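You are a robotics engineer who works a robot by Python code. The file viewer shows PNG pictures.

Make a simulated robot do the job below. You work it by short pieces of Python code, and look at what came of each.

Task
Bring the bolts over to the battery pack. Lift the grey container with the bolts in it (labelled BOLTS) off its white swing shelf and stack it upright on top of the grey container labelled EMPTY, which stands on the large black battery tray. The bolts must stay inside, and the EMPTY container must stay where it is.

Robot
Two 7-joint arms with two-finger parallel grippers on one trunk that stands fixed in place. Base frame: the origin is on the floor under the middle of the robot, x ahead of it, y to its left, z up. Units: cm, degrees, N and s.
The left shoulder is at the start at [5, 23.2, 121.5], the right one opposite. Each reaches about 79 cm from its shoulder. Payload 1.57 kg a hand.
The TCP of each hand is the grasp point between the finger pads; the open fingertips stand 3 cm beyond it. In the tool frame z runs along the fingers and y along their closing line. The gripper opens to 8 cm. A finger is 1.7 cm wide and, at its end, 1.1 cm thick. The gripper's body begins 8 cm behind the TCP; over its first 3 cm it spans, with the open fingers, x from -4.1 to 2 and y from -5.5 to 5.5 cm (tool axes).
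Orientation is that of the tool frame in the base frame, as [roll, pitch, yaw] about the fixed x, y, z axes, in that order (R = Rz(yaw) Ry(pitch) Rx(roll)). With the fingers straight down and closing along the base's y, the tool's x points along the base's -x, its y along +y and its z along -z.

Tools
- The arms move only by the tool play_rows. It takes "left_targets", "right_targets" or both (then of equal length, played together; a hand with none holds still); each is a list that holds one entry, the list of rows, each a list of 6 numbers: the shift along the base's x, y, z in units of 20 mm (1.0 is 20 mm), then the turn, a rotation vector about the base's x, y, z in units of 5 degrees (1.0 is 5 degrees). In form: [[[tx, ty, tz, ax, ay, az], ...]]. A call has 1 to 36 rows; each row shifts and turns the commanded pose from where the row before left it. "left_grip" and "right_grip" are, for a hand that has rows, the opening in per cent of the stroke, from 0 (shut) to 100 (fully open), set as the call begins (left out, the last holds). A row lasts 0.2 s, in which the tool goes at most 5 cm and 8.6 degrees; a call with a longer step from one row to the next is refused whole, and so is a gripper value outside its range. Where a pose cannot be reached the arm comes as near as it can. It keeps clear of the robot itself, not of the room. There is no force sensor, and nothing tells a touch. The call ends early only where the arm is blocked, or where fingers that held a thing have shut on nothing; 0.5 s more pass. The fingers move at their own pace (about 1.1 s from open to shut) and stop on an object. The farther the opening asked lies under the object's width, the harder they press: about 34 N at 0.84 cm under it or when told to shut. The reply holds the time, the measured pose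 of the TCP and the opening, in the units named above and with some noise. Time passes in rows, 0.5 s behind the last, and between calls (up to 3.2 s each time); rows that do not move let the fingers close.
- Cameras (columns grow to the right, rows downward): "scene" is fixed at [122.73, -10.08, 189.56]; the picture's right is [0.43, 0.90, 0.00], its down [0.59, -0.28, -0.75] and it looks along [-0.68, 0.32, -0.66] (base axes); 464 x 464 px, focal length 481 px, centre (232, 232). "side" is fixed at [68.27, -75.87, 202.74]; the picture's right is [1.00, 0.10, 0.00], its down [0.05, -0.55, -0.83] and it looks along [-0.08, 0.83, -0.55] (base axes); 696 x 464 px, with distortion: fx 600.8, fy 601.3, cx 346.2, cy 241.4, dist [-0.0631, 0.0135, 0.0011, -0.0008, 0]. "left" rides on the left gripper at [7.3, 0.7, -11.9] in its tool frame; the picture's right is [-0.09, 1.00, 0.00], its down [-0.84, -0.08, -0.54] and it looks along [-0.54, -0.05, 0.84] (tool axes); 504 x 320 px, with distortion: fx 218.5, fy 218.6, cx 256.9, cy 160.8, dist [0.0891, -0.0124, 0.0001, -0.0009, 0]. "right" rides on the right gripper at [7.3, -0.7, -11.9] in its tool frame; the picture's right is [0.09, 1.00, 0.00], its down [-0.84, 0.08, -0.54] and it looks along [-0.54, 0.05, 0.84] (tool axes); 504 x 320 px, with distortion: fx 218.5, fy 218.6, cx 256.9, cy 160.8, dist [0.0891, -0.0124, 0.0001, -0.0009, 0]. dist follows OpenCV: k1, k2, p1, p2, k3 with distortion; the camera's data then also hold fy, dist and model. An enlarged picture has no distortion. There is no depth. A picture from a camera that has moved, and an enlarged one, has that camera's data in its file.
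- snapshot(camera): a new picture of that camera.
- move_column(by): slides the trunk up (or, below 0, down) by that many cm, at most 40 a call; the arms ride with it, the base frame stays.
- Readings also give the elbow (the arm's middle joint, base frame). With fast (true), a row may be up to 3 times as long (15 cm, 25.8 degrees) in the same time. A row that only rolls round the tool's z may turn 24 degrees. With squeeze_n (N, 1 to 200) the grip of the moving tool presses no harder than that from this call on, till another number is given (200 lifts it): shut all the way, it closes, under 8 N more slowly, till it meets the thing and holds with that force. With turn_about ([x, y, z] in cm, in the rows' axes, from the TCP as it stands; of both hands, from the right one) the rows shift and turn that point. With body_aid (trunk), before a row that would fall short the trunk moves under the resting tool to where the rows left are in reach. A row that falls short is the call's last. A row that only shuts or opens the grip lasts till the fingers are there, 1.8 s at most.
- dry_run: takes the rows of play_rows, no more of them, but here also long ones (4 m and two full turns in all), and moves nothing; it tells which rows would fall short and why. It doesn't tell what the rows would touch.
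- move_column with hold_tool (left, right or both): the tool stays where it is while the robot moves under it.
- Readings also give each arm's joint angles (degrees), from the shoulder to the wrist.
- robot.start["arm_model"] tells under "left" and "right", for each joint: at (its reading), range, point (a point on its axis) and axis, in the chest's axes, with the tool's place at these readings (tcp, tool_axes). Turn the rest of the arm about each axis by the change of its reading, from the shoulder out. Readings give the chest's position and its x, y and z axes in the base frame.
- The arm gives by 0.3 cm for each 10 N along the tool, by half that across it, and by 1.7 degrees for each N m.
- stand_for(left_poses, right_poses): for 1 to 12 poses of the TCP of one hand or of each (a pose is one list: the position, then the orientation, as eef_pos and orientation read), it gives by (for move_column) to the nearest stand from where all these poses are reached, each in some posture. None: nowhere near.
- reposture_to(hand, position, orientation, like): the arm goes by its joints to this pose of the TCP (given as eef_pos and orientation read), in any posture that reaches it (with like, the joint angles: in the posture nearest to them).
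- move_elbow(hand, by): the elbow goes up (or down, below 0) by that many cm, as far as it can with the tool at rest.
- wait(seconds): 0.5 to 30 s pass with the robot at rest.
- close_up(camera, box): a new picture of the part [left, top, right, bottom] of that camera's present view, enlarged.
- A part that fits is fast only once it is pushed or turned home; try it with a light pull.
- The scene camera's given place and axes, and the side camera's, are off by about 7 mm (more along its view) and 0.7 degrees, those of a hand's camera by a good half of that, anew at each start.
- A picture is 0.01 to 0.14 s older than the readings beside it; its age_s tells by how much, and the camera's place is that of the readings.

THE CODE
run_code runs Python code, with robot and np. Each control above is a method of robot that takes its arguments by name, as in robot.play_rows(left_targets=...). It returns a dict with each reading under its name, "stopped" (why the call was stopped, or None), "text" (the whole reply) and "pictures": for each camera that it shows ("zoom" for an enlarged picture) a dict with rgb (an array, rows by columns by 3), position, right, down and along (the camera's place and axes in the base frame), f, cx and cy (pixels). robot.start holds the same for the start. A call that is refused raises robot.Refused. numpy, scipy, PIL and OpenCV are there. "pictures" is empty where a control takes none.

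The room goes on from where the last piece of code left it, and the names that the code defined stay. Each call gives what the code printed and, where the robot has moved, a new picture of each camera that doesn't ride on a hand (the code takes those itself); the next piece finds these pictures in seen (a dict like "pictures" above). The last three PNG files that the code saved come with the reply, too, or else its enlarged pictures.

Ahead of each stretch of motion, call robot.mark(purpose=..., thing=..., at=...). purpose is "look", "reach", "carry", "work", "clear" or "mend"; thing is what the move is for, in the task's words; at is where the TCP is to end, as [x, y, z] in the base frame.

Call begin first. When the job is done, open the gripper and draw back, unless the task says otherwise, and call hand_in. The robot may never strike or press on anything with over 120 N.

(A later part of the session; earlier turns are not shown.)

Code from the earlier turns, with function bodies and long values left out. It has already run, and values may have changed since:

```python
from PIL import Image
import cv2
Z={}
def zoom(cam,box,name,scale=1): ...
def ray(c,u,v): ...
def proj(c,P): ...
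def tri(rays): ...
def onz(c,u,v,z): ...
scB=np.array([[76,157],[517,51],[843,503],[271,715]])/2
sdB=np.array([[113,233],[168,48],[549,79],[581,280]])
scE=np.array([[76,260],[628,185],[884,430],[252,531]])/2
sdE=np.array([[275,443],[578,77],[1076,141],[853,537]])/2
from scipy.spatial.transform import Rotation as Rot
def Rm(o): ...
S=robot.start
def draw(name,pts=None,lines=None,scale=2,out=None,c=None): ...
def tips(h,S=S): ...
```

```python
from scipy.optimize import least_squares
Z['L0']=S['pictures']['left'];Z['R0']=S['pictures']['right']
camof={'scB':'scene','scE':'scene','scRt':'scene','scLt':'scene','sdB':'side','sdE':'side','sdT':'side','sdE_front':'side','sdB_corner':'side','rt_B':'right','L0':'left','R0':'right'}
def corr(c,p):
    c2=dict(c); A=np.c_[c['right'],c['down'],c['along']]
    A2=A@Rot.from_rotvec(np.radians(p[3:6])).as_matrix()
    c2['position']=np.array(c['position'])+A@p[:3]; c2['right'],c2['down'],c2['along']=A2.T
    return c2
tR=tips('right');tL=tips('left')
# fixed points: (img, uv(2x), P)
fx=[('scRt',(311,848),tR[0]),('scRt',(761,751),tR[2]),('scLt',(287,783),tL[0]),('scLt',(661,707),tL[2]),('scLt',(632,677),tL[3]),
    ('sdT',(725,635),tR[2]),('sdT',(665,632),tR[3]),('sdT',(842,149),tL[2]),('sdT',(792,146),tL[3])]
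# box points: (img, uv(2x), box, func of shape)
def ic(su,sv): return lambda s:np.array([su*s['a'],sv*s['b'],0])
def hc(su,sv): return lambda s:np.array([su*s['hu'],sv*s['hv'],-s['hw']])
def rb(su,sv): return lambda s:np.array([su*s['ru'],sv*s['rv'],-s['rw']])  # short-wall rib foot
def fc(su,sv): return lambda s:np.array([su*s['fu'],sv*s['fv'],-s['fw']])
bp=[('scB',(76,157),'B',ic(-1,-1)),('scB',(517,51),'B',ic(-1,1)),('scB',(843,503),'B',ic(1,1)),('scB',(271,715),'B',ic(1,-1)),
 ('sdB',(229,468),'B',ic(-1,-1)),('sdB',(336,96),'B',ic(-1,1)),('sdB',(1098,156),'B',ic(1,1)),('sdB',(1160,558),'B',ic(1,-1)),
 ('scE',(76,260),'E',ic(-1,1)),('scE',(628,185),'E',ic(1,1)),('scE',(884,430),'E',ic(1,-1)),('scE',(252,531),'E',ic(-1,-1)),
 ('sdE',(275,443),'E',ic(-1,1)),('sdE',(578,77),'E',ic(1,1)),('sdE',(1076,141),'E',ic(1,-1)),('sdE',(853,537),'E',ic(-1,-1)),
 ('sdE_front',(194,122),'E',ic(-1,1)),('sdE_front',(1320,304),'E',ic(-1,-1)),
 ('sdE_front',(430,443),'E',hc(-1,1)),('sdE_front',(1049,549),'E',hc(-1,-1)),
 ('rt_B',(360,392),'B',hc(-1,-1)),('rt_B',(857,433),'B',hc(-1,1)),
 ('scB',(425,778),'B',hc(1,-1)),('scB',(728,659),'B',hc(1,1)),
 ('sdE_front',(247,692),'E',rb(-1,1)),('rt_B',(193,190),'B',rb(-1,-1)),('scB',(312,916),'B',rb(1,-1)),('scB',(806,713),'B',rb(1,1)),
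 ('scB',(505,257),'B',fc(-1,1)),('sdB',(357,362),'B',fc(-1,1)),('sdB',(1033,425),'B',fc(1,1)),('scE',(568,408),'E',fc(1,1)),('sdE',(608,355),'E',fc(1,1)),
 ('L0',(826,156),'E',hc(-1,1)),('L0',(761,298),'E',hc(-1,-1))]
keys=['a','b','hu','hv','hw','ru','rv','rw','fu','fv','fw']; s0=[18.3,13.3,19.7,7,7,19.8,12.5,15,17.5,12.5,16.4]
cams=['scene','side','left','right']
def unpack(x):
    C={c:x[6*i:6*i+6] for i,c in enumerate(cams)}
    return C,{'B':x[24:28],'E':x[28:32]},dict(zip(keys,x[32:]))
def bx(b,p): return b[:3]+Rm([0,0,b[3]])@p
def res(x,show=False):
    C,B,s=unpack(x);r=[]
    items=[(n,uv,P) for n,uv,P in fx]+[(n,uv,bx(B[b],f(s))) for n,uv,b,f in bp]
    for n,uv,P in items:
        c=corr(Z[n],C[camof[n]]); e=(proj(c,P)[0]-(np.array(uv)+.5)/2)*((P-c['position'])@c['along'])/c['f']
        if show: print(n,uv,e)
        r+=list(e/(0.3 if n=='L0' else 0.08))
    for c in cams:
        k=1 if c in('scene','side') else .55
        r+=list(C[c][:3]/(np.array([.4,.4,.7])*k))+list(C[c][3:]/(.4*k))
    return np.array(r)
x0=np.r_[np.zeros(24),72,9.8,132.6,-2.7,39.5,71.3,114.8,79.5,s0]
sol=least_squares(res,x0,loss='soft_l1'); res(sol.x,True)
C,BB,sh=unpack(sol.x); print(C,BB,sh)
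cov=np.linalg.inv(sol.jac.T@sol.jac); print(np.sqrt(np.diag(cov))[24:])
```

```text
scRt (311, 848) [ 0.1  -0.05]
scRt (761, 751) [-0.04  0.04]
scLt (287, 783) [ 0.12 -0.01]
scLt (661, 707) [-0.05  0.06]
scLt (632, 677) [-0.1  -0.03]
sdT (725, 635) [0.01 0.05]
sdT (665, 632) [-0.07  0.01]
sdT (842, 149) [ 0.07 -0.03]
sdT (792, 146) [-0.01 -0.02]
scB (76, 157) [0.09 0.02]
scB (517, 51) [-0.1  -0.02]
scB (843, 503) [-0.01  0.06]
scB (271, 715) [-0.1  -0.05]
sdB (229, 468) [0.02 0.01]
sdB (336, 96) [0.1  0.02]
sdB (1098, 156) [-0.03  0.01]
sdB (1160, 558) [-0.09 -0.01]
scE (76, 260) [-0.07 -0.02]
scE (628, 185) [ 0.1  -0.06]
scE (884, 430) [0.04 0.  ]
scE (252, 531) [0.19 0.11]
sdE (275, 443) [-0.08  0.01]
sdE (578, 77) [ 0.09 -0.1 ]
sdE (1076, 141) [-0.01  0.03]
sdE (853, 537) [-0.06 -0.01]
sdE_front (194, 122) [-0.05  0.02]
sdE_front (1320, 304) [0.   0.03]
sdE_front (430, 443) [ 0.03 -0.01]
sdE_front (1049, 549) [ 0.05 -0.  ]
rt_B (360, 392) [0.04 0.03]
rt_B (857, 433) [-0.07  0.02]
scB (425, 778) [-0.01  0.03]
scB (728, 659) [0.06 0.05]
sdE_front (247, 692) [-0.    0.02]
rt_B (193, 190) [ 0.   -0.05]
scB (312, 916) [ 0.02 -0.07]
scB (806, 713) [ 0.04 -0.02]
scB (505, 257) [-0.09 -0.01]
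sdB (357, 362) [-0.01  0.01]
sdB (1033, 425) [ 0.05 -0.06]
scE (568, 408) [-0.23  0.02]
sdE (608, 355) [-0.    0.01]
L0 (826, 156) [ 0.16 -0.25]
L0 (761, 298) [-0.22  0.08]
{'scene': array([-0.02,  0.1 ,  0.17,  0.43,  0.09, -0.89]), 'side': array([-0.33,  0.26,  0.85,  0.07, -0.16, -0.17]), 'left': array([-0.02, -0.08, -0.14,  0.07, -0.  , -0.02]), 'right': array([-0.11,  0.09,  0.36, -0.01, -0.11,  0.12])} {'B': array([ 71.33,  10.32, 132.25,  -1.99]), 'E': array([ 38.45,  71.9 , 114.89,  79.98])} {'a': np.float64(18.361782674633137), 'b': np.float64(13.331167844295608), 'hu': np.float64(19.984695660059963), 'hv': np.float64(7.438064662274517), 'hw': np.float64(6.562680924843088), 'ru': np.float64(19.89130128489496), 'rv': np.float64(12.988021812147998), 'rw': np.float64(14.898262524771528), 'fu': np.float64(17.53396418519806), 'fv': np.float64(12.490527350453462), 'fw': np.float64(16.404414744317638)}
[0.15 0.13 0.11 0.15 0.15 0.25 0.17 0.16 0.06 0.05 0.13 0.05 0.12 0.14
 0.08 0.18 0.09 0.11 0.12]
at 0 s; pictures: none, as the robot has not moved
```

```python
def rrect(a,b,r,w,n=6):
    P=[]
    for k,(su,sv) in enumerate([(1,1),(-1,1),(-1,-1),(1,-1)]):
        for t in np.linspace(0,np.pi/2,n)+k*np.pi/2:
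            P.append([su*(a-r)+r*np.cos(t),sv*(b-r)+r*np.sin(t),w])
    P.append(P[0]); return np.array(P)
def model_lines(p,R):
    L=[(rrect(18.4,13.4,.4,0),(255,0,0)),(rrect(20,15,1.3,0),(0,255,0)),(rrect(20,15,1.3,-2.8),(0,128,255)),(rrect(20,15,1.3,-15.7),(255,255,0))]
    return [(p+l@R.T,c) for l,c in L]
def ml(b): return model_lines(b[:3],Rm([0,0,b[3]]))
draw('sdB',lines=ml(BB['B']),c=corr(Z['sdB'],C['side']))
draw('scE',lines=ml(BB['E']),c=corr(Z['scE'],C['scene']))
draw('sdE',lines=ml(BB['E']),c=corr(Z['sdE'],C['side']))
AM=S['arm_model']
def fk(h,q,chest=np.array([0,0,121.45]),allp=False):
    m=AM[h];R=np.eye(3);t=np.zeros(3);pts=[];axs=[]
    for i in range(7):
        a=np.array(m['axis'][i]);a=a/np.linalg.norm(a);p=np.array(m['point'][i])
        pts.append(R@p+t+chest);axs.append(R@a)
        Ri=Rot.from_rotvec(a*np.radians(q[i]-m['at'][i])).as_matrix()
        t=R@(p-Ri@p)+t;R=R@Ri
    P=R@np.array(m['tcp'])+t+chest;RR=R@np.array(m['tool_axes']).T
    return (P,RR,pts,axs) if allp else (P,RR)
def ik(h,P,R,q0,chest=np.array([0,0,121.45]),w=0.002):
    rg=np.array(AM[h]['range'])
    def f(q):
        p,r=fk(h,q,chest);return np.r_[p-P,20*Rot.from_matrix(r@R.T).as_rotvec(),w*(q-q0)]
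    s=least_squares(f,np.clip(q0,rg[:,0]+.01,rg[:,1]-.01),bounds=(rg[:,0],rg[:,1]))
    return s.x,np.linalg.norm(s.fun[:6])
gB=bx(BB['B'],np.array([-19.2,0,-6.5])); gE=bx(BB['E'],np.array([-19.2,0,-6.5+15.7]))
print(gB,gE)
for yaw in (88,268):
    q=np.array(S['left_joint angles'],float)
    p0=np.array(S['left_eef_pos'])
    path=[(p0+(gB+[0,0,13]-p0)*t,180+(yaw-180)*t) for t in np.linspace(0,1,6)]+[(gB,yaw),(gB+[0,0,5],yaw)]+[(gB+[0,0,5]+(gE-gB)*t,yaw+82*t) for t in np.linspace(0,1,6)]+[(gE,yaw+82)]
    for p,y in path:
        q,e=ik('left',p,Rm([180,0,y]),q); print(yaw,p,round(y),q,round(e,3),fk('left',q,allp=True)[2][3])
```

```text
[ 52.14  10.99 125.75] [ 35.11  52.99 124.09]
88 [ 23.1   26.   138.75] 180 [  11.19  144.86   34.52   94.01  -23.08  115.   -146.32] 0.0 [  1.82  39.24 146.03]
88 [ 28.91  23.   138.75] 162 [  -4.53  147.     46.6    85.9   -28.    113.52 -160.05] 0.001 [  8.38  38.03 146.75]
88 [ 34.72  20.   138.75] 143 [ -23.39  147.     67.03   77.98  -39.24  115.   -170.59] 1.03 [ 15.92  37.71 144.73]
88 [ 40.53  16.99 138.75] 125 [ -42.81  147.     93.     77.8   -54.81  115.   -172.  ] 4.946 [ 22.44  37.57 140.44]
88 [ 46.33  13.99 138.75] 106 [ -57.68  147.    112.51   83.05  -67.06  115.   -172.  ] 11.149 [ 26.31  37.7  135.84]
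88 [ 52.14  10.99 138.75] 88 [ -60.86  147.    112.88   89.59  -74.45  104.63 -172.  ] 18.362 [ 27.07  37.7  134.65]
88 [ 52.14  10.99 125.75] 88 [ -66.    147.    101.03  100.08  -81.69   97.31 -172.  ] 15.075 [ 28.38  37.6  132.28]
88 [ 52.14  10.99 130.75] 88 [ -66.    147.    108.62   96.14  -79.05  102.29 -172.  ] 16.176 [ 28.24  37.66 132.5 ]
88 [ 52.14  10.99 130.75] 88 [ -66.    147.    108.62   96.14  -79.05  102.29 -172.  ] 16.176 [ 28.24  37.66 132.5 ]
88 [ 48.74  19.39 130.42] 104 [ -65.89  146.62  110.14   87.28  -75.87  115.   -172.  ] 11.051 [ 28.1   37.84 132.55]
88 [ 45.33  27.79 130.09] 121 [ -58.01  134.07   99.59   89.58  -70.72  115.   -172.  ] 8.306 [ 23.4   43.   133.33]
88 [ 41.92  36.19 129.75] 137 [ -45.48  123.13   83.75   90.16  -68.42  115.   -172.  ] 6.748 [ 17.81  46.78 133.75]
88 [ 38.52  44.59 129.42] 154 [ -27.37  115.74   61.73   88.05  -69.26  115.   -172.  ] 6.109 [ 12.45  48.97 133.78]
88 [ 35.11  52.99 129.09] 170 [  -8.37  112.53   38.63   82.48  -73.02  115.   -172.  ] 6.054 [  8.36  49.93 133.52]
88 [ 35.11  52.99 124.09] 170 [ -13.2   106.03   42.03   87.38  -77.64  115.   -172.  ] 4.998 [  8.6   51.14 130.28]
268 [ 23.1   26.   138.75] 180 [  11.19  144.86   34.52   94.01  -23.08  115.   -146.32] 0.0 [  1.82  39.24 146.03]
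268 [ 28.91  23.   138.75] 198 [  -4.53  147.     46.6    85.89  -28.    113.52 -124.05] 0.001 [  8.38  38.03 146.75]
268 [ 34.72  20.   138.75] 215 [-23.4  147.    67.03  77.98 -39.24 115.   -98.6 ] 1.031 [ 15.92  37.71 144.72]
268 [ 40.53  16.99 138.75] 233 [-38.8  147.    85.39  73.91 -52.   115.   -76.69] 3.747 [ 21.28  37.58 141.44]
268 [ 46.33  13.99 138.75] 250 [-45.   147.    89.99  72.84 -58.46 108.19 -60.37] 7.321 [ 23.23  37.57 139.68]
268 [ 52.14  10.99 138.75] 268 [-48.39 147.    89.99  72.52 -62.14  98.28 -44.74] 10.965 [ 24.28  37.57 138.57]
268 [ 52.14  10.99 125.75] 268 [-60.53 147.    89.99  80.16 -68.48  95.32 -41.13] 6.889 [ 27.45  37.57 134.13]
268 [ 52.14  10.99 130.75] 268 [-55.57 147.    89.99  77.29 -65.61  96.86 -42.53] 8.259 [ 26.27  37.57 136.03]
268 [ 52.14  10.99 130.75] 268 [-55.57 147.    89.99  77.29 -65.61  96.86 -42.53] 8.259 [ 26.27  37.57 136.03]
268 [ 48.74  19.39 130.42] 284 [-54.61 147.    89.99  70.14 -67.26 111.46 -32.91] 3.031 [ 26.02  37.57 136.38]
268 [ 45.33  27.79 130.09] 301 [-45.61 142.15  75.28  68.09 -62.02 115.   -27.24] 0.001 [ 22.82  39.75 138.18]
268 [ 41.92  36.19 129.75] 317 [-35.31 131.19  62.64  73.26 -61.39 115.   -20.53] 0.0 [ 17.73  44.2  137.83]
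268 [ 38.52  44.59 129.42] 334 [-22.24 124.75  45.29  72.15 -62.52 115.   -17.91] 0.0 [ 13.1   46.6  137.53]
268 [ 35.11  52.99 129.09] 350 [-11.99 122.31  29.02  64.57 -65.36 115.   -18.16] 0.0 [ 10.15  47.58 137.28]
268 [ 35.11  52.99 124.09] 350 [ -9.27 115.03  26.52  74.67 -68.97 110.88 -13.52] 0.0 [  8.9   49.52 134.25]
at 0 s; pictures: sdB.png, scE.png, sdE.png
```

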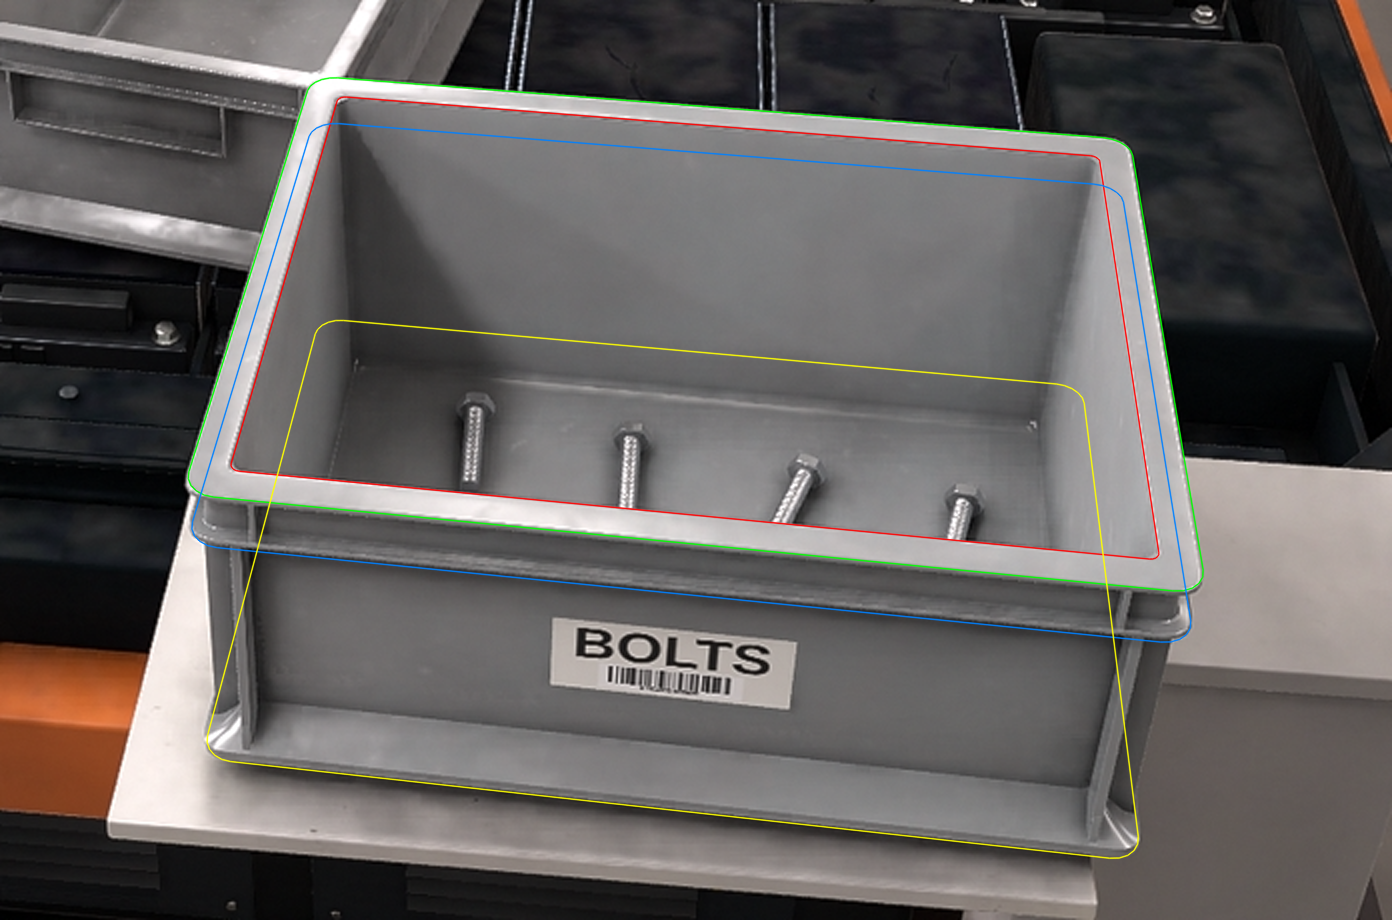

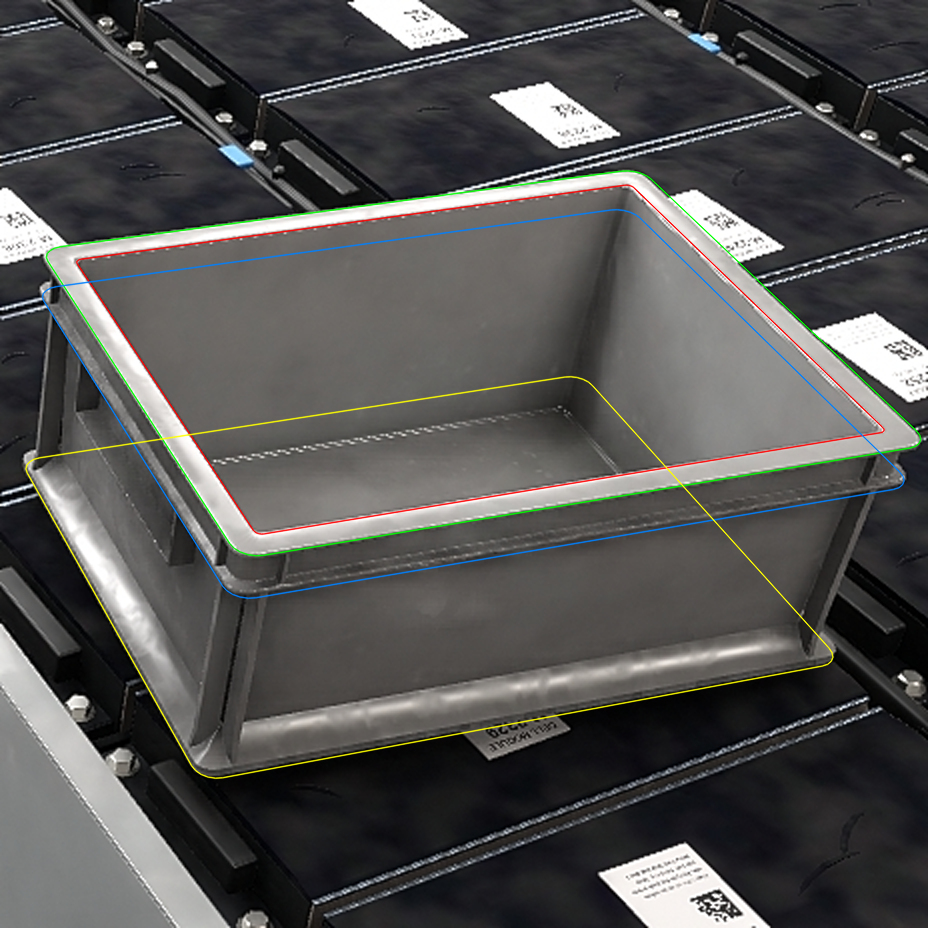

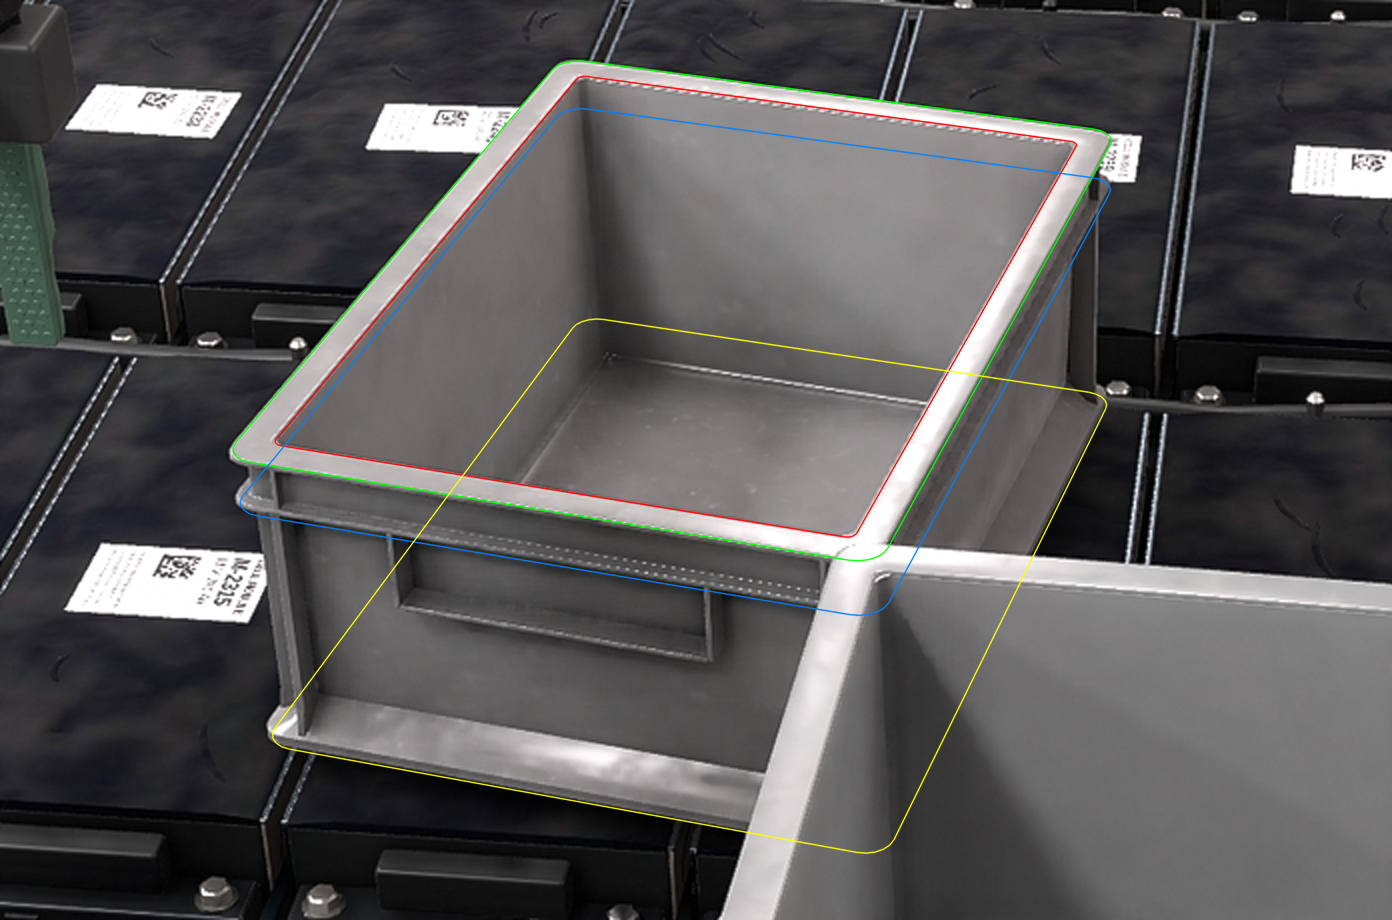

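```python
rng=np.random.default_rng(0); rgL=np.array(AM['left']['range'])
def allik(P,R,ch,n=40):
    out=[]
    for i in range(n):
        q,e=ik('left',P,R,rng.uniform(rgL[:,0],rgL[:,1]),ch,w=1e-4)
        if e<.05: out.append(q)
    return sorted(out,key=lambda q:q[1])
for cz in (121.45,127.4):
  ch=np.array([0,0,cz])
  for nm,P,y in [('pre',gB+[0,0,11],268),('g',gB,268),('E',gE,350)]:
    print(cz,nm)
    for q in allik(P,Rm([180,0,y]),ch,16): print('   ',q.round(0),fk('left',q,ch,True)[2][3])
for y in (88,268):
    print(robot.stand_for(left_poses=[list(gB+[0,0,11])+[180,0,y],list(gB)+[180,0,y],list(gE)+[180,0,y+82]])['text'])
```

```text
121.45 pre
121.45 g
    [121.  10. -97.  46. -66. 110. -53.] [ 30.29  26.19 136.37]
    [116.  10. -83.  46. -78. 115. -51.] [ 31.39  26.2  134.33]
    [ 120.   10.  -95.   46.  112. -110.  127.] [ 30.44  26.22 136.11]
121.45 E
    [136.   2. 100.  75.  43.  93. -83.] [ 25.66  26.18 142.32]
    [137.   2. 102.  75.  41.  92. -82.] [ 25.27  26.28 142.68]
    [ 111.    5.   67.   75. -106. -115.   83.] [ 32.01  27.51 132.55]
    [111.   5.  67.  75.  74. 115. -97.] [ 32.01  27.52 132.54]
    [167.  22. 145.  75. -10.  82. -48.] [ 12.81  35.26 147.24]
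    [ 165.   69. -143.   75.  106. -115.  168.] [  9.59  50.17 132.55]
    [ 165.   69. -143.   75.  -74.  115.  -12.] [  9.6   50.18 132.53]
    [ 165.   69. -143.   75.  -74.  115.  -12.] [  9.6   50.18 132.53]
    [ -6. 145. -18.  75. 149. -87. 147.] [  9.29  40.77 144.78]
    [ -7. 147. -21.  75. 152. -86. 144.] [  9.74  39.85 145.36]
    [ -7. 147. -21.  75. 152. -86. 144.] [  9.74  39.85 145.36]
127.4 pre
    [131. -22. 129.  26.  55. 115. -90.] [ 26.87  13.47 144.66]
    [ 131.  -22.  129.   26. -125. -115.   90.] [ 26.86  13.47 144.67]
    [ 131.  -22.  129.   26. -125. -115.   90.] [ 26.86  13.47 144.67]
    [ 131.  -22.  129.   26. -125. -115.   90.] [ 26.86  13.47 144.67]
    [ 134.  -19.  147.   26. -141. -112.   93.] [ 26.52  14.41 145.58]
    [ 133.   -4. -140.   26.  -28.  111.  -70.] [ 27.58  19.76 146.1 ]
    [ 130.   -2. -125.   26.  139. -112.  113.] [ 28.17  20.54 145.48]
    [ 127.   -0. -111.   26.  125. -115.  115.] [ 28.84  21.1  144.67]
    [ 127.   -0. -110.   26.  -55.  115.  -65.] [ 28.85  21.11 144.66]
    [ 127.   -0. -110.   26.  -55.  115.  -65.] [ 28.85  21.11 144.66]
127.4 g
    [ 135.    4. -142.   59.  -28.   85.  -63.] [ 26.79  24.14 147.29]
    [ 129.   10. -125.   59.  -45.   91.  -55.] [ 28.52  26.94 144.83]
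    [ 103.   14.  -72.   59.   90. -115.  135.] [ 33.1   28.55 134.7 ]
    [104.  14. -73.  59. -89. 114. -45.] [ 33.03  28.61 134.9 ]
    [ 118.   15. -102.   59.  -64.  100.  -48.] [ 30.7   28.89 140.76]
    [112.  16. -89.  59. -75. 107. -46.] [ 31.85  29.15 138.11]
127.4 E
    [116.  -0.  84.  84.  65.  98. -96.] [ 31.48  25.06 140.3 ]
    [ 113.    0.   81.   83. -112. -100.   83.] [ 31.97  25.21 139.23]
    [ 105.    2.   72.   83. -104. -109.   80.] [ 33.22  26.13 135.54]
    [ 104.    2.   71.   83.   77.  109. -100.] [ 33.3   26.25 135.22]
    [  99.    4.   65.   83.  -97. -115.   79.] [ 33.73  27.22 132.84]
    [ 151.   80. -127.   84.  -83.  115.   -8.] [  9.33  51.9  132.82]
    [ 151.   80. -127.   84.  -83.  115.   -8.] [  9.33  51.9  132.82]
    [ 151.   80. -127.   84.  -83.  115.   -8.] [  9.33  51.9  132.82]
    [ -29.  100.   53.   83.   97. -115.  172.] [  9.32  51.9  132.83]
    [ -1. 114.   9.  84. -67.  99. -12.] [  7.22  49.96 139.67]
    [ -4. 139. -18.  84. -38.  79. -28.] [  8.54  43.17 148.85]
    [ -6. 143. -22.  84. -32.  76. -32.] [  9.41  41.56 150.1 ]
by: None
by: None
at 0 s; pictures: scene, side
```

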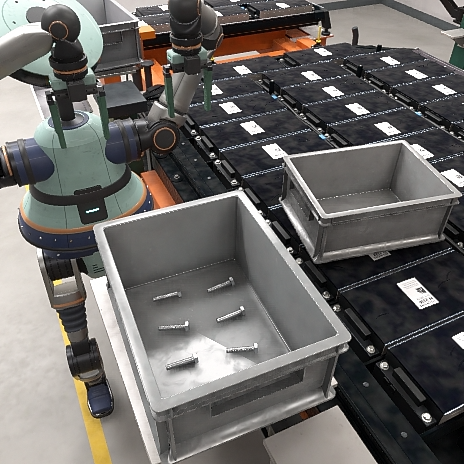

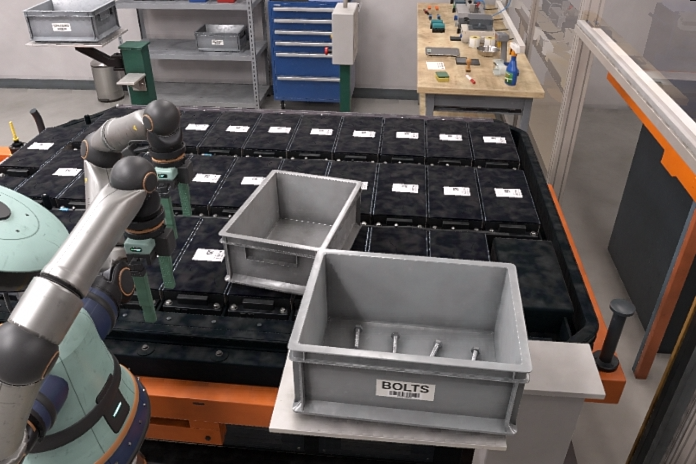

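```python
def RT(boxyaw,pitch=0,flip=0):
    # tool orientation for a box at yaw; pitch>0 raises the far end
    return Rm([0,0,boxyaw])@Rm([0,-pitch,0])@Rm([180,0,270+180*flip])
def eul(R): return list(Rot.from_matrix(R).as_euler('xyz',degrees=True))
for nm,P,R in [('g',gB,RT(-2)),('g+5',gB+[0,0,5],RT(-2)),('g+8',gB+[0,0,8],RT(-2)),('pre',gB+[0,0,11],RT(-2)),('pre10',gB+[0,0,11],RT(-2,10)),('pre15',gB+[-1,0,11],RT(-2,15)),('E',gE,RT(80)),('E+4',gE+[0,0,4],RT(80))]:
    print(nm,robot.stand_for(left_poses=[list(P)+eul(R)])['text'])
from scipy.optimize import minimize
def ikm(P,R,q0,ch):
    # max-min-margin ik near q0
    q,e=ik('left',P,R,q0,ch)
    def eq(x):
        p,r=fk('left',x[:7],ch);return np.r_[p-P,20*Rot.from_matrix(r@R.T).as_rotvec()]
    s=minimize(lambda x:-x[7],np.r_[q,0],constraints=[{'type':'eq','fun':eq},{'type':'ineq','fun':lambda x:np.r_[x[:7]-rgL[:,0]-x[7],rgL[:,1]-x[:7]-x[7]]}],method='SLSQP',options={'maxiter':100})
    return s.x[:7],s.x[7]
ch=np.array([0,0,127.4])
for pit in (0,8):
  q=np.array([118,15,-102,59,-64,100,-48.])
  for t in np.linspace(0,1,8):
    P=gB+(gE-gB)*t; P[2]=128.5
    q,m=ikm(P,RT(-2+82*t,pit),q,ch); print(pit,P,q.round(0),round(m,1),fk('left',q,ch,True)[2][3])
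c=corr(Z['scLt'],C['scene']); p=np.array(S['left_eef_pos']);R=Rm(S['left_orientation'])
for z in (3,-6,-7,-8,-9): print(z,proj(c,p+R@[-.85,4,z])*2)
```

```text
g by: 0.0
g+5 by: None
g+8 by: None
pre by: None
pre10 by: None
pre15 by: None
E by: 0.0
E+4 by: 0.0
0 [ 52.14  10.99 128.5 ] [ 131.    8. -127.   54.  -42.   95.  -58.] 20.5 [ 27.98  25.76 145.74]
0 [ 49.71  16.99 128.5 ] [ 135.   21. -125.   68.  -46.   93.  -45.] 21.7 [ 25.68  32.15 146.46]
0 [ 47.28  22.99 128.5 ] [ 139.   32. -126.   78.  -50.   94.  -35.] 20.8 [ 22.86  37.43 146.11]
0 [ 44.84  28.99 128.5 ] [ 143.   42. -129.   83.  -54.   97.  -27.] 18.4 [ 19.68  41.77 145.03]
0 [ 42.41  34.99 128.5 ] [ 148.   51. -132.   86.  -58.  100.  -20.] 14.9 [ 16.42  45.2  143.44]
0 [ 39.98  40.99 128.5 ] [ 154.   59. -136.   86.  -62.  104.  -15.] 10.6 [ 13.39  47.74 141.5 ]
0 [ 37.54  46.99 128.5 ] [ 161.   66. -141.   83.  -68.  109.  -12.] 6.0 [ 10.9   49.48 139.49]
0 [ 35.11  52.99 128.5 ] [ 167.   70. -145.   77.  -74.  113.  -11.] 1.8 [  9.18  50.53 137.75]
8 [ 52.14  10.99 128.5 ] [ 132.   15. -120.   66.  -52.   88.  -50.] 27.4 [ 27.13  28.92 146.07]
8 [ 49.71  16.99 128.5 ] [ 136.   26. -120.   78.  -56.   88.  -38.] 26.6 [ 24.72  34.34 146.33]
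8 [ 47.28  22.99 128.5 ] [ 140.   35. -123.   86.  -59.   91.  -29.] 24.4 [ 21.85  38.92 145.85]
8 [ 44.84  28.99 128.5 ] [ 145.   45. -126.   91.  -62.   94.  -21.] 21.1 [ 18.72  42.74 144.77]
8 [ 42.41  34.99 128.5 ] [ 150.   53. -130.   93.  -65.   98.  -15.] 16.9 [ 15.57  45.8  143.18]
8 [ 39.98  40.99 128.5 ] [ 156.   60. -135.   93.  -69.  103.  -11.] 11.9 [ 12.68  48.13 141.23]
8 [ 37.54  46.99 128.5 ] [ 163.   67. -140.   90.  -75.  108.   -9.] 6.8 [ 10.32  49.76 139.15]
8 [ 35.11  52.99 128.5 ] [ 168.   72. -144.   84.  -82.  113.   -8.] 1.9 [  8.73  50.8  137.19]
3 [[659.02 710.56]]
-6 [[648.88 288.58]]
-7 [[647.68 238.89]]
-8 [[646.48 188.6 ]]
-9 [[645.25 137.7 ]]
at 0 s; pictures: scene, side
```

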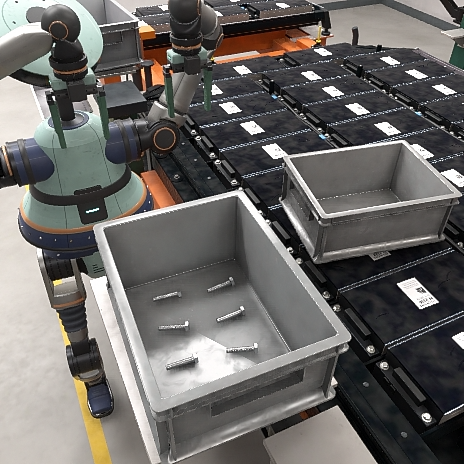

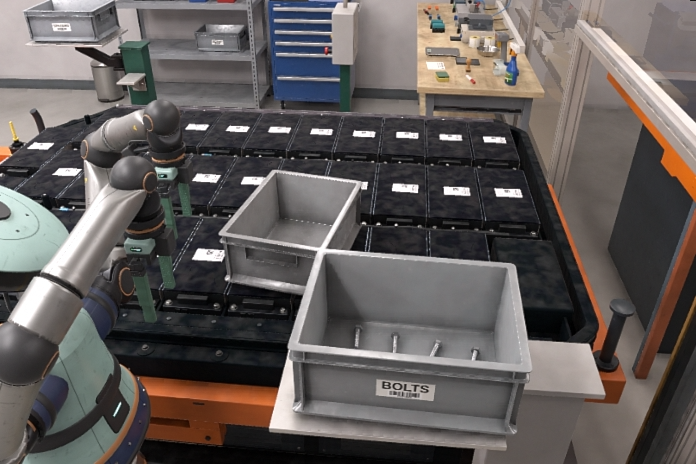

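```python
def RT2(boxyaw,pitch=0,lean=0):
    # lean>0: wrist toward the box's left
    return Rm([0,0,boxyaw])@Rm([0,-pitch,0])@Rm([-lean,0,0])@Rm([180,0,270])
for lean in (-10,0,10,20):
  for pit in (0,8):
    o=[]
    for z in (124,127,130,135):
        P=gE.copy();P[2]=z
        q,m=ikm(P,RT2(80,pit,lean),np.array([161,66,-141,83,-68,109,-12.]),ch);o.append(round(m,1))
    q,m=ikm(gB+[0,0,11],RT2(-2,pit,lean),np.array([131,8,-127,54,-42,95,-58.]),ch)
    print(lean,pit,np.array(o),'pre',q.round(0),round(m,1))
q0=np.array(S['left_joint angles'],float)
q1,m=ikm(gB+[-1,0,12],RT2(-2,10,0),np.array([131,8,-127,54,-42,95,-58.]),ch);print(q1,m)
for t in np.linspace(0,1,11):
    q=q0+(q1-q0)*t;P,R,pts,_=fk('left',q,ch,True);print(round(t,1),P,R[:,2],pts[3])
def rows_between(p0,R0,p1,R1,n):
    d=(np.array(p1)-p0)/2/n; w=np.degrees(Rot.from_matrix(R1@R0.T).as_rotvec())/5/n
    return [list(map(float,np.r_[d,w]))]*n
p0=np.array(S['left_eef_pos']);R0=Rm(S['left_orientation'])
print(robot.dry_run(left_targets=[rows_between(p0,R0,gB+[0,0,11],RT(-2,10),12)])['text'])
print(robot.dry_run(left_targets=[rows_between(p0,R0,gB+[0,0,3],RT(-2,0),12)])['text'])
```

```text
-10 0 [ 1.7 -0.1 -1.8 -4.9] pre [ 129.  -12. -149.   14.  -29.  117.  -75.] -2.3
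-10 8 [ 2.1  0.6 -0.8 -3.1] pre [ 139.   -2. -134.   42.  -41.  102.  -63.] 13.2
0 0 [ 3.7  2.4  1.2 -1.1] pre [ 133.   -5. -142.   26.  -26.  110.  -71.] 4.8
0 8 [3.7 2.5 1.4 0.2] pre [ 139.    5. -130.   46.  -38.   98.  -62.] 17.4
10 0 [ 3.9  2.5  1.3 -0. ] pre [ 134.    3. -137.   33.  -23.  105.  -68.] 10.4
10 8 [ 3.6  2.2  1.1 -0.2] pre [ 138.   11. -125.   50.  -36.   93.  -61.] 21.7
20 0 [33.5 30.9  2.8  1. ] pre [ 134.   10. -131.   40.  -21.   99.  -67.] 15.9
20 8 [34.1 31.7  2.8  1. ] pre [ 136.   18. -121.   54.  -33.   89.  -62.] 26.0
[ 141.67    6.94 -127.87   51.2   -39.69   95.87  -59.39] 19.126091867953544
0.0 [ 23.1   25.95 144.71] [ 0.  0. -1.] [  1.99  39.37 151.91]
0.1 [ 23.1   34.15 145.08] [ 0.15 -0.31 -0.94] [ -1.25  45.1  146.19]
0.2 [ 24.31  40.63 142.33] [ 0.24 -0.57 -0.78] [ -1.49  49.41 139.34]
0.3 [ 27.82  43.71 137.91] [ 0.25 -0.76 -0.6 ] [  1.44  51.98 132.92]
0.4 [ 33.3   42.52 133.8 ] [ 0.17 -0.88 -0.45] [  6.92  52.65 128.37]
0.5 [ 39.25  37.41 131.34] [ 0.03 -0.92 -0.39] [ 13.75  51.39 126.68]
0.6 [ 44.01  29.8  130.59] [-0.12 -0.89 -0.43] [ 20.43  48.36 128.13]
0.7 [ 46.89  21.76 130.8 ] [-0.22 -0.79 -0.58] [ 25.52  43.85 132.3 ]
0.8 [ 48.49  15.33 131.46] [-0.21 -0.6  -0.77] [ 28.02  38.22 138.17]
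0.9 [ 49.84  11.75 133.21] [-0.07 -0.33 -0.94] [ 27.51  31.87 144.41]
1.0 [ 51.14  10.99 137.75] [ 0.17 -0.01 -0.98] [ 24.22  25.19 149.71]
left hand would fall short: row 6, 7, 8, 9, 10, 11, 12 (row 6: joint 2, 6 at its end (1 is at the shoulder); short by 1.0 cm and 2.0 degrees; another posture of the arm reaches the last pose; with body_aid the robot looks for a place from which the rows are in reach)
left hand would fall short: row 7, 8, 9, 10, 11, 12 (row 7: joint 2, 6 at its end (1 is at the shoulder); short by 2.5 cm and 6.0 degrees; another posture of the arm reaches the last pose; with body_aid the robot looks for a place from which the rows are in reach)
at 0 s; pictures: scene, side
```

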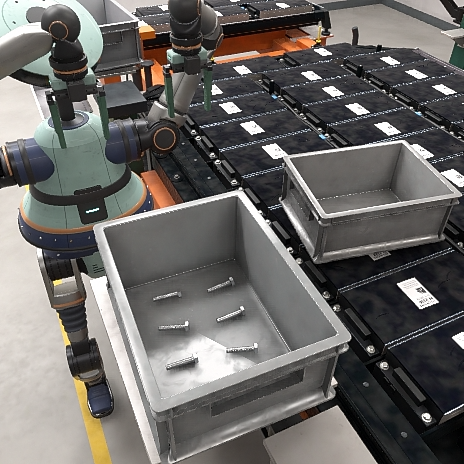

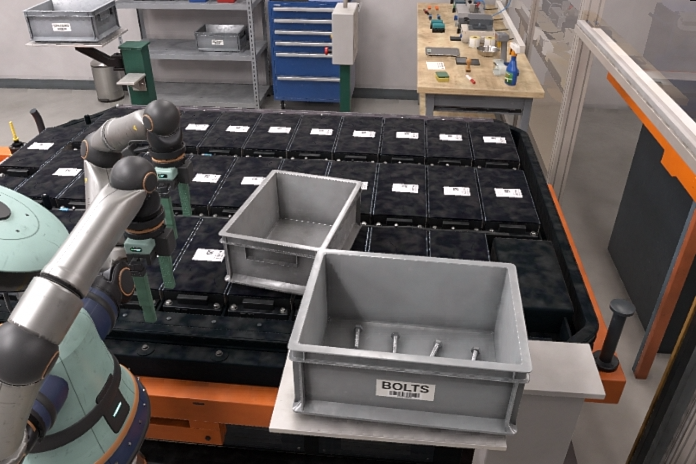

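```python
for cz in (121.45,127.4):
 for lean in (10,15,20,25,30,40):
    o=[]
    for dz,pit in ((0,0),(3,0),(3,8),(11,0),(11,10)):
        q,m=ikm(gB+[0,0,dz],RT2(-2,pit,lean),np.array([-55,146,85,78,-65,96,-42.]),np.array([0,0,cz]));o.append(round(m,1))
        if dz==0:qq=q
    print(cz,lean,np.array(o),qq.round(0))
# feasible swivel width along the carry in the elbow-out branch
def feas(P,R,q,ch):
    q,m=ikm(P,R,q,ch); out=[]
    for sg in (1,-1):
        def eq(x):
            p,r=fk('left',x,ch);return np.r_[p-P,20*Rot.from_matrix(r@R.T).as_rotvec()]
        s=minimize(lambda x:sg*x[1]*.2,q,bounds=[tuple(r) for r in rgL],constraints=[{'type':'eq','fun':eq}],method='SLSQP');out.append(s.x)
    return q,m,out
for lean in (0,10,15):
  for z in (124,127,130):
    P=gE.copy();P[2]=z
    q,m,o=feas(P,RT2(80,5,lean),np.array([161,66,-141,83,-68,109,-12.]),ch);print(lean,z,q.round(0),round(m,1),o[0].round(0),o[1].round(0))
```

```text
121.45 10 [-1.74e+01 -2.14e+01 -1.47e+01 -1.25e+14 -2.68e+01] [-62. 164.  90.  50. -65. 106. -51.]
121.45 15 [-1.45e+01 -1.84e+01 -1.19e+01 -5.01e+13 -2.33e+01] [-63. 162.  90.  52. -61. 103. -51.]
121.45 20 [-1.17e+01 -1.53e+01 -9.30e+00 -9.41e+13 -1.99e+01] [-63. 159.  90.  54. -58. 100. -51.]
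121.45 25 [-9.00e+00 -1.24e+01 -6.70e+00 -1.34e+12 -1.67e+01] [-64. 156.  90.  56. -54.  97. -52.]
121.45 30 [-6.30e+00 -9.60e+00 -4.20e+00 -2.05e+12 -1.37e+01] [-65. 153.  90.  58. -51.  94. -52.]
121.45 40 [ -1.3  -4.2   0.5 -17.1  -8.1] [-67. 148.  90.  62. -44.  88. -54.]
127.4 10 [-12.  -14.4  -9.2 -25.3 -15.7] [-68. 159.  90.  62. -68. 100. -47.]
127.4 15 [ -9.3 -11.6  -6.5 -21.9 -12.9] [-69. 156.  90.  64. -64.  96. -48.]
127.4 20 [ -6.7  -8.9  -3.9 -18.6 -10.2] [-69. 154.  90.  65. -61.  93. -49.]
127.4 25 [ -4.1  -6.3  -1.5 -15.4  -7.6] [-70. 151.  90.  67. -58.  90. -50.]
127.4 30 [ -1.8  -3.8   0.8 -12.3  -5.1] [-68. 149.  85.  68. -50.  85. -53.]
127.4 40 [ 1.8  0.7  4.4 -6.5 -0.4] [-64. 145.  74.  70. -36.  76. -61.]
0 124 [ 165.   78. -143.   88.  -84.  111.   -6.] 3.8 [ 168.   77. -147.   88.  -83.  110.   -7.] [ 151.   81. -125.   88.  -87.  115.   -6.]
0 127 [ 167.   73. -144.   84.  -80.  112.   -8.] 2.6 [ 169.   73. -147.   84.  -80.  112.   -8.] [ 161.   75. -136.   84.  -83.  115.   -8.]
0 130 [ 168.   69. -145.   79.  -77.  113.  -10.] 1.6 [ 169.   68. -147.   79.  -76.  113.  -10.] [ 166.   70. -141.   79.  -79.  115.  -10.]
10 124 [ 166.   88. -134.   94.  -90.  111.   -6.] 3.8 [ 170.   88. -138.   94.  -90.  111.   -6.] [124.  88. -90.  94. -91. 113.  -6.]
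10 127 [ 168.   83. -134.   90.  -87.  113.   -7.] 2.3 [ 170.   83. -137.   90.  -86.  112.   -7.] [ 149.   85. -114.   90.  -89.  115.   -7.]
10 130 [ 169.   79. -134.   86.  -84.  114.   -8.] 1.2 [ 170.   78. -136.   86.  -83.  113.   -8.] [ 164.   79. -129.   86.  -85.  115.   -8.]
15 124 [ 26. 115. -16.  97. -68.  83. -11.] 31.8 [124.  92. -90.  97. -91. 109.  -6.] [  5. 147. -32.  97. -27.  57. -37.]
15 127 [ 167.   88. -129.   93.  -89.  112.   -7.] 3.0 [ 170.   88. -132.   93.  -89.  112.   -7.] [129.  88. -90.  93. -90. 113.  -7.]
15 130 [ 168.   83. -129.   89.  -86.  113.   -7.] 1.7 [ 170.   83. -131.   89.  -86.  113.   -7.] [ 156.   84. -115.   89.  -88.  115.   -7.]
at 0 s; pictures: none, as the robot has not moved
```

```python
def pathinfo(q0,q1,ch):
    Ps=[];tipsP=[]
    for t in np.linspace(0,1,31):
        P,R=fk('left',q0+(q1-q0)*t,ch);Ps.append(P)
        tipsP+= [P+R@np.array(v) for v in ([0,5,3],[0,-5,3],[9,0,-11],[-4,0,-8],[0,5.5,-8],[0,-5.5,-8])]
    Ps=np.array(Ps);d=Ps[-1]-Ps[0];d/=np.linalg.norm(d);T=np.array(tipsP)
    dev=np.linalg.norm(np.cross(Ps-Ps[0],d),axis=1).max()
    lo=np.array([50.8,-5,100]);hi=np.array([92,26,132.3])
    clr=np.linalg.norm(np.maximum(0,np.maximum(lo-T,T-hi)),axis=1).min()
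    return dev,min(Ps[0,2],Ps[-1,2])-Ps[:,2].min(),np.linalg.norm(np.diff(Ps,axis=0),axis=1).sum(),clr
for P in ([44,16,139],[48,13,139],[51,11.5,139],[48,13,142]):
  for pit,lean in ((10,10),(20,10),(10,25),(20,25)):
    for qg in ([120,15,-85,55,-70,105,-55],[140,8,-128,54,-42,95,-58]):
        q,e=ik('left',np.array(P,float),RT2(-2,pit,lean),np.array(qg,float),ch)
        print(P,pit,lean,q.round(0),round(e,2),np.array(pathinfo(q0,q,ch)))
```

```text
[44, 16, 139] 10 10 [127.  33. -82.  77. -64. 109. -40.] 0.0 [20.35  5.3  58.74  3.51]
[44, 16, 139] 10 10 [ 152.   28. -125.   77.  -37.   91.  -54.] 0.0 [17.95  4.05 55.46  3.86]
[44, 16, 139] 20 10 [127.  38. -80.  87. -70. 102. -37.] 0.0 [19.73  5.09 56.93  4.02]
[44, 16, 139] 20 10 [ 157.   33. -125.   87.  -44.   81.  -51.] 0.0 [17.18  3.37 53.77  4.66]
[44, 16, 139] 10 25 [122.  40. -77.  79. -58. 101. -41.] 0.0 [19.37  3.92 56.15  4.56]
[44, 16, 139] 10 25 [ 149.   37. -122.   79.  -32.   85.  -57.] 0.0 [17.41  2.9  52.91  4.83]
[44, 16, 139] 20 25 [122.  45. -75.  89. -64.  94. -41.] 0.0 [18.81  3.77 54.45  5.2 ]
[44, 16, 139] 20 25 [ 153.   42. -121.   89.  -38.   76.  -56.] 0.0 [16.82  2.43 51.39  5.72]
[48, 13, 139] 10 10 [125.  24. -83.  64. -67. 108. -44.] 0.0 [22.51  6.24 66.53  0.77]
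[48, 13, 139] 10 10 [ 146.   19. -124.   64.  -37.   92.  -57.] 0.0 [19.82  5.11 62.49  1.37]
[48, 13, 139] 20 10 [126.  30. -82.  76. -73. 100. -41.] 0.0 [21.6   5.8  64.01  1.55]
[48, 13, 139] 20 10 [ 151.   24. -124.   77.  -43.   80.  -53.] 0.0 [18.57  3.97 59.92  2.81]
[48, 13, 139] 10 25 [120.  31. -78.  68. -61. 100. -45.] 0.0 [21.45  4.66 63.74  2.67]
[48, 13, 139] 10 25 [ 143.   28. -120.   68.  -32.   85.  -59.] 0.0 [19.04  3.57 59.52  3.47]
[48, 13, 139] 20 25 [120.  37. -77.  79. -67.  93. -44.] 0.0 [20.7   4.37 61.54  3.37]
[48, 13, 139] 20 25 [ 147.   33. -120.   79.  -37.   74.  -58.] 0.0 [18.13  2.78 57.28  4.74]
[51, 11.5, 139] 10 10 [125.  17. -84.  52. -70. 108. -50.] 0.0 [24.48  7.32 72.77  0.  ]
[51, 11.5, 139] 10 10 [ 141.   13. -123.   52.  -37.   94.  -60.] 0.0 [21.79  6.69 68.68  0.  ]
[51, 11.5, 139] 20 10 [125.  24. -83.  67. -74.  99. -45.] 0.0 [23.18  6.51 69.27  0.5 ]
[51, 11.5, 139] 20 10 [ 146.   19. -124.   67.  -42.   81.  -56.] 0.0 [20.05  4.94 64.87  1.79]
[51, 11.5, 139] 10 25 [120.  25. -79.  58. -63. 101. -49.] 0.0 [23.33  5.47 69.64  1.83]
[51, 11.5, 139] 10 25 [ 139.   22. -119.   58.  -31.   87.  -62.] 0.0 [20.76  4.69 65.14  2.51]
[51, 11.5, 139] 20 25 [120.  31. -78.  71. -68.  92. -47.] 0.0 [22.28  4.95 66.75  2.74]
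[51, 11.5, 139] 20 25 [ 143.   28. -120.   71.  -37.   75.  -60.] 0.0 [19.48  3.45 61.99  4.1 ]
[48, 13, 142] 10 10 [128.  20. -83.  55. -67. 112. -48.] 0.0 [23.34  8.45 69.33  2.06]
[48, 13, 142] 10 10 [ 146.   16. -123.   55.  -36.   98.  -59.] 0.0 [20.81  7.86 65.42  2.74]
[48, 13, 142] 20 10 [129.  26. -82.  69. -72. 104. -44.] 0.0 [22.13  7.75 66.03  3.16]
[48, 13, 142] 20 10 [ 151.   22. -123.   69.  -41.   85.  -56.] 0.0 [19.25  6.41 61.86  4.61]
[48, 13, 142] 10 25 [124.  28. -77.  60. -61. 104. -47.] 0.0 [22.12  6.67 66.09  4.32]
[48, 13, 142] 10 25 [ 144.   25. -119.   60.  -30.   91.  -60.] 0.0 [19.81  6.06 61.93  5.27]
[48, 13, 142] 20 25 [123.  33. -76.  72. -66.  96. -45.] 0.0 [21.14  6.2  63.32  5.2 ]
[48, 13, 142] 20 25 [ 148.   31. -119.   73.  -36.   79.  -59.] 0.0 [18.62  5.02 58.98  6.79]
at 0 s; pictures: none, as the robot has not moved
```

```python
Pa=np.array([47,14,139.]);Ra=RT2(-2,18,18)
qa,e=ik('left',Pa,Ra,np.array([148,27,-122,76,-40,80,-56.]),ch);print(qa,pathinfo(q0,qa,ch))
robot.mark(purpose='reach',thing='grey container labelled BOLTS',at=[52.1,10.6,125.9])
r=robot.move_column(by=6.0);print(r['text'])
r=robot.reposture_to(hand='left',position=[float(v) for v in Pa],orientation=[float(v) for v in eul(Ra)],like=[float(v) for v in qa]);print(r['text'])
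```

```text
[ 149.62   30.93 -121.92   78.7   -39.37   79.64  -55.4 ] (np.float64(18.14451854156633), np.float64(3.3317610270644025), np.float64(57.051955064912704), np.float64(3.8825745186955167))
t: 1.3
left_eef_pos: [23.08, 26.04, 144.64]
left_orientation: [180.0, 0.1, 179.8]
left_grip_width: 8.0
left_joint angles: [11.0, 144.4, 35.1, 94.2, -23.3, 115.1, -145.9]
left_elbow: [2.07, 39.49, 151.8]
right_eef_pos: [28.4, 0.3, 145.61]
right_orientation: [179.9, -0.1, 180.0]
right_grip_width: 8.01
right_joint angles: [149.9, 4.2, -91.6, 64.0, -33.7, 115.0, -107.5]
right_elbow: [19.78, -23.35, 153.02]
trunk travel left (down, up): [-44.3, 0.0]
chest position: [-0.06, -0.0, 127.48]
chest axes: [[1.0, 0.0, -0.0001], [0.0, 1.0, -0.0001], [0.0001, 0.0001, 1.0]]
Traceback (most recent call last):
  File "code14", line 6, in <module>
    r=robot.reposture_to(hand='left',position=[float(v) for v in Pa],orientation=[float(v) for v in eul(Ra)],like=[float(v) for v in qa]);print(r['text'])
Refused: it found no way there; nothing moved
at 1 s; pictures: scene, side
```

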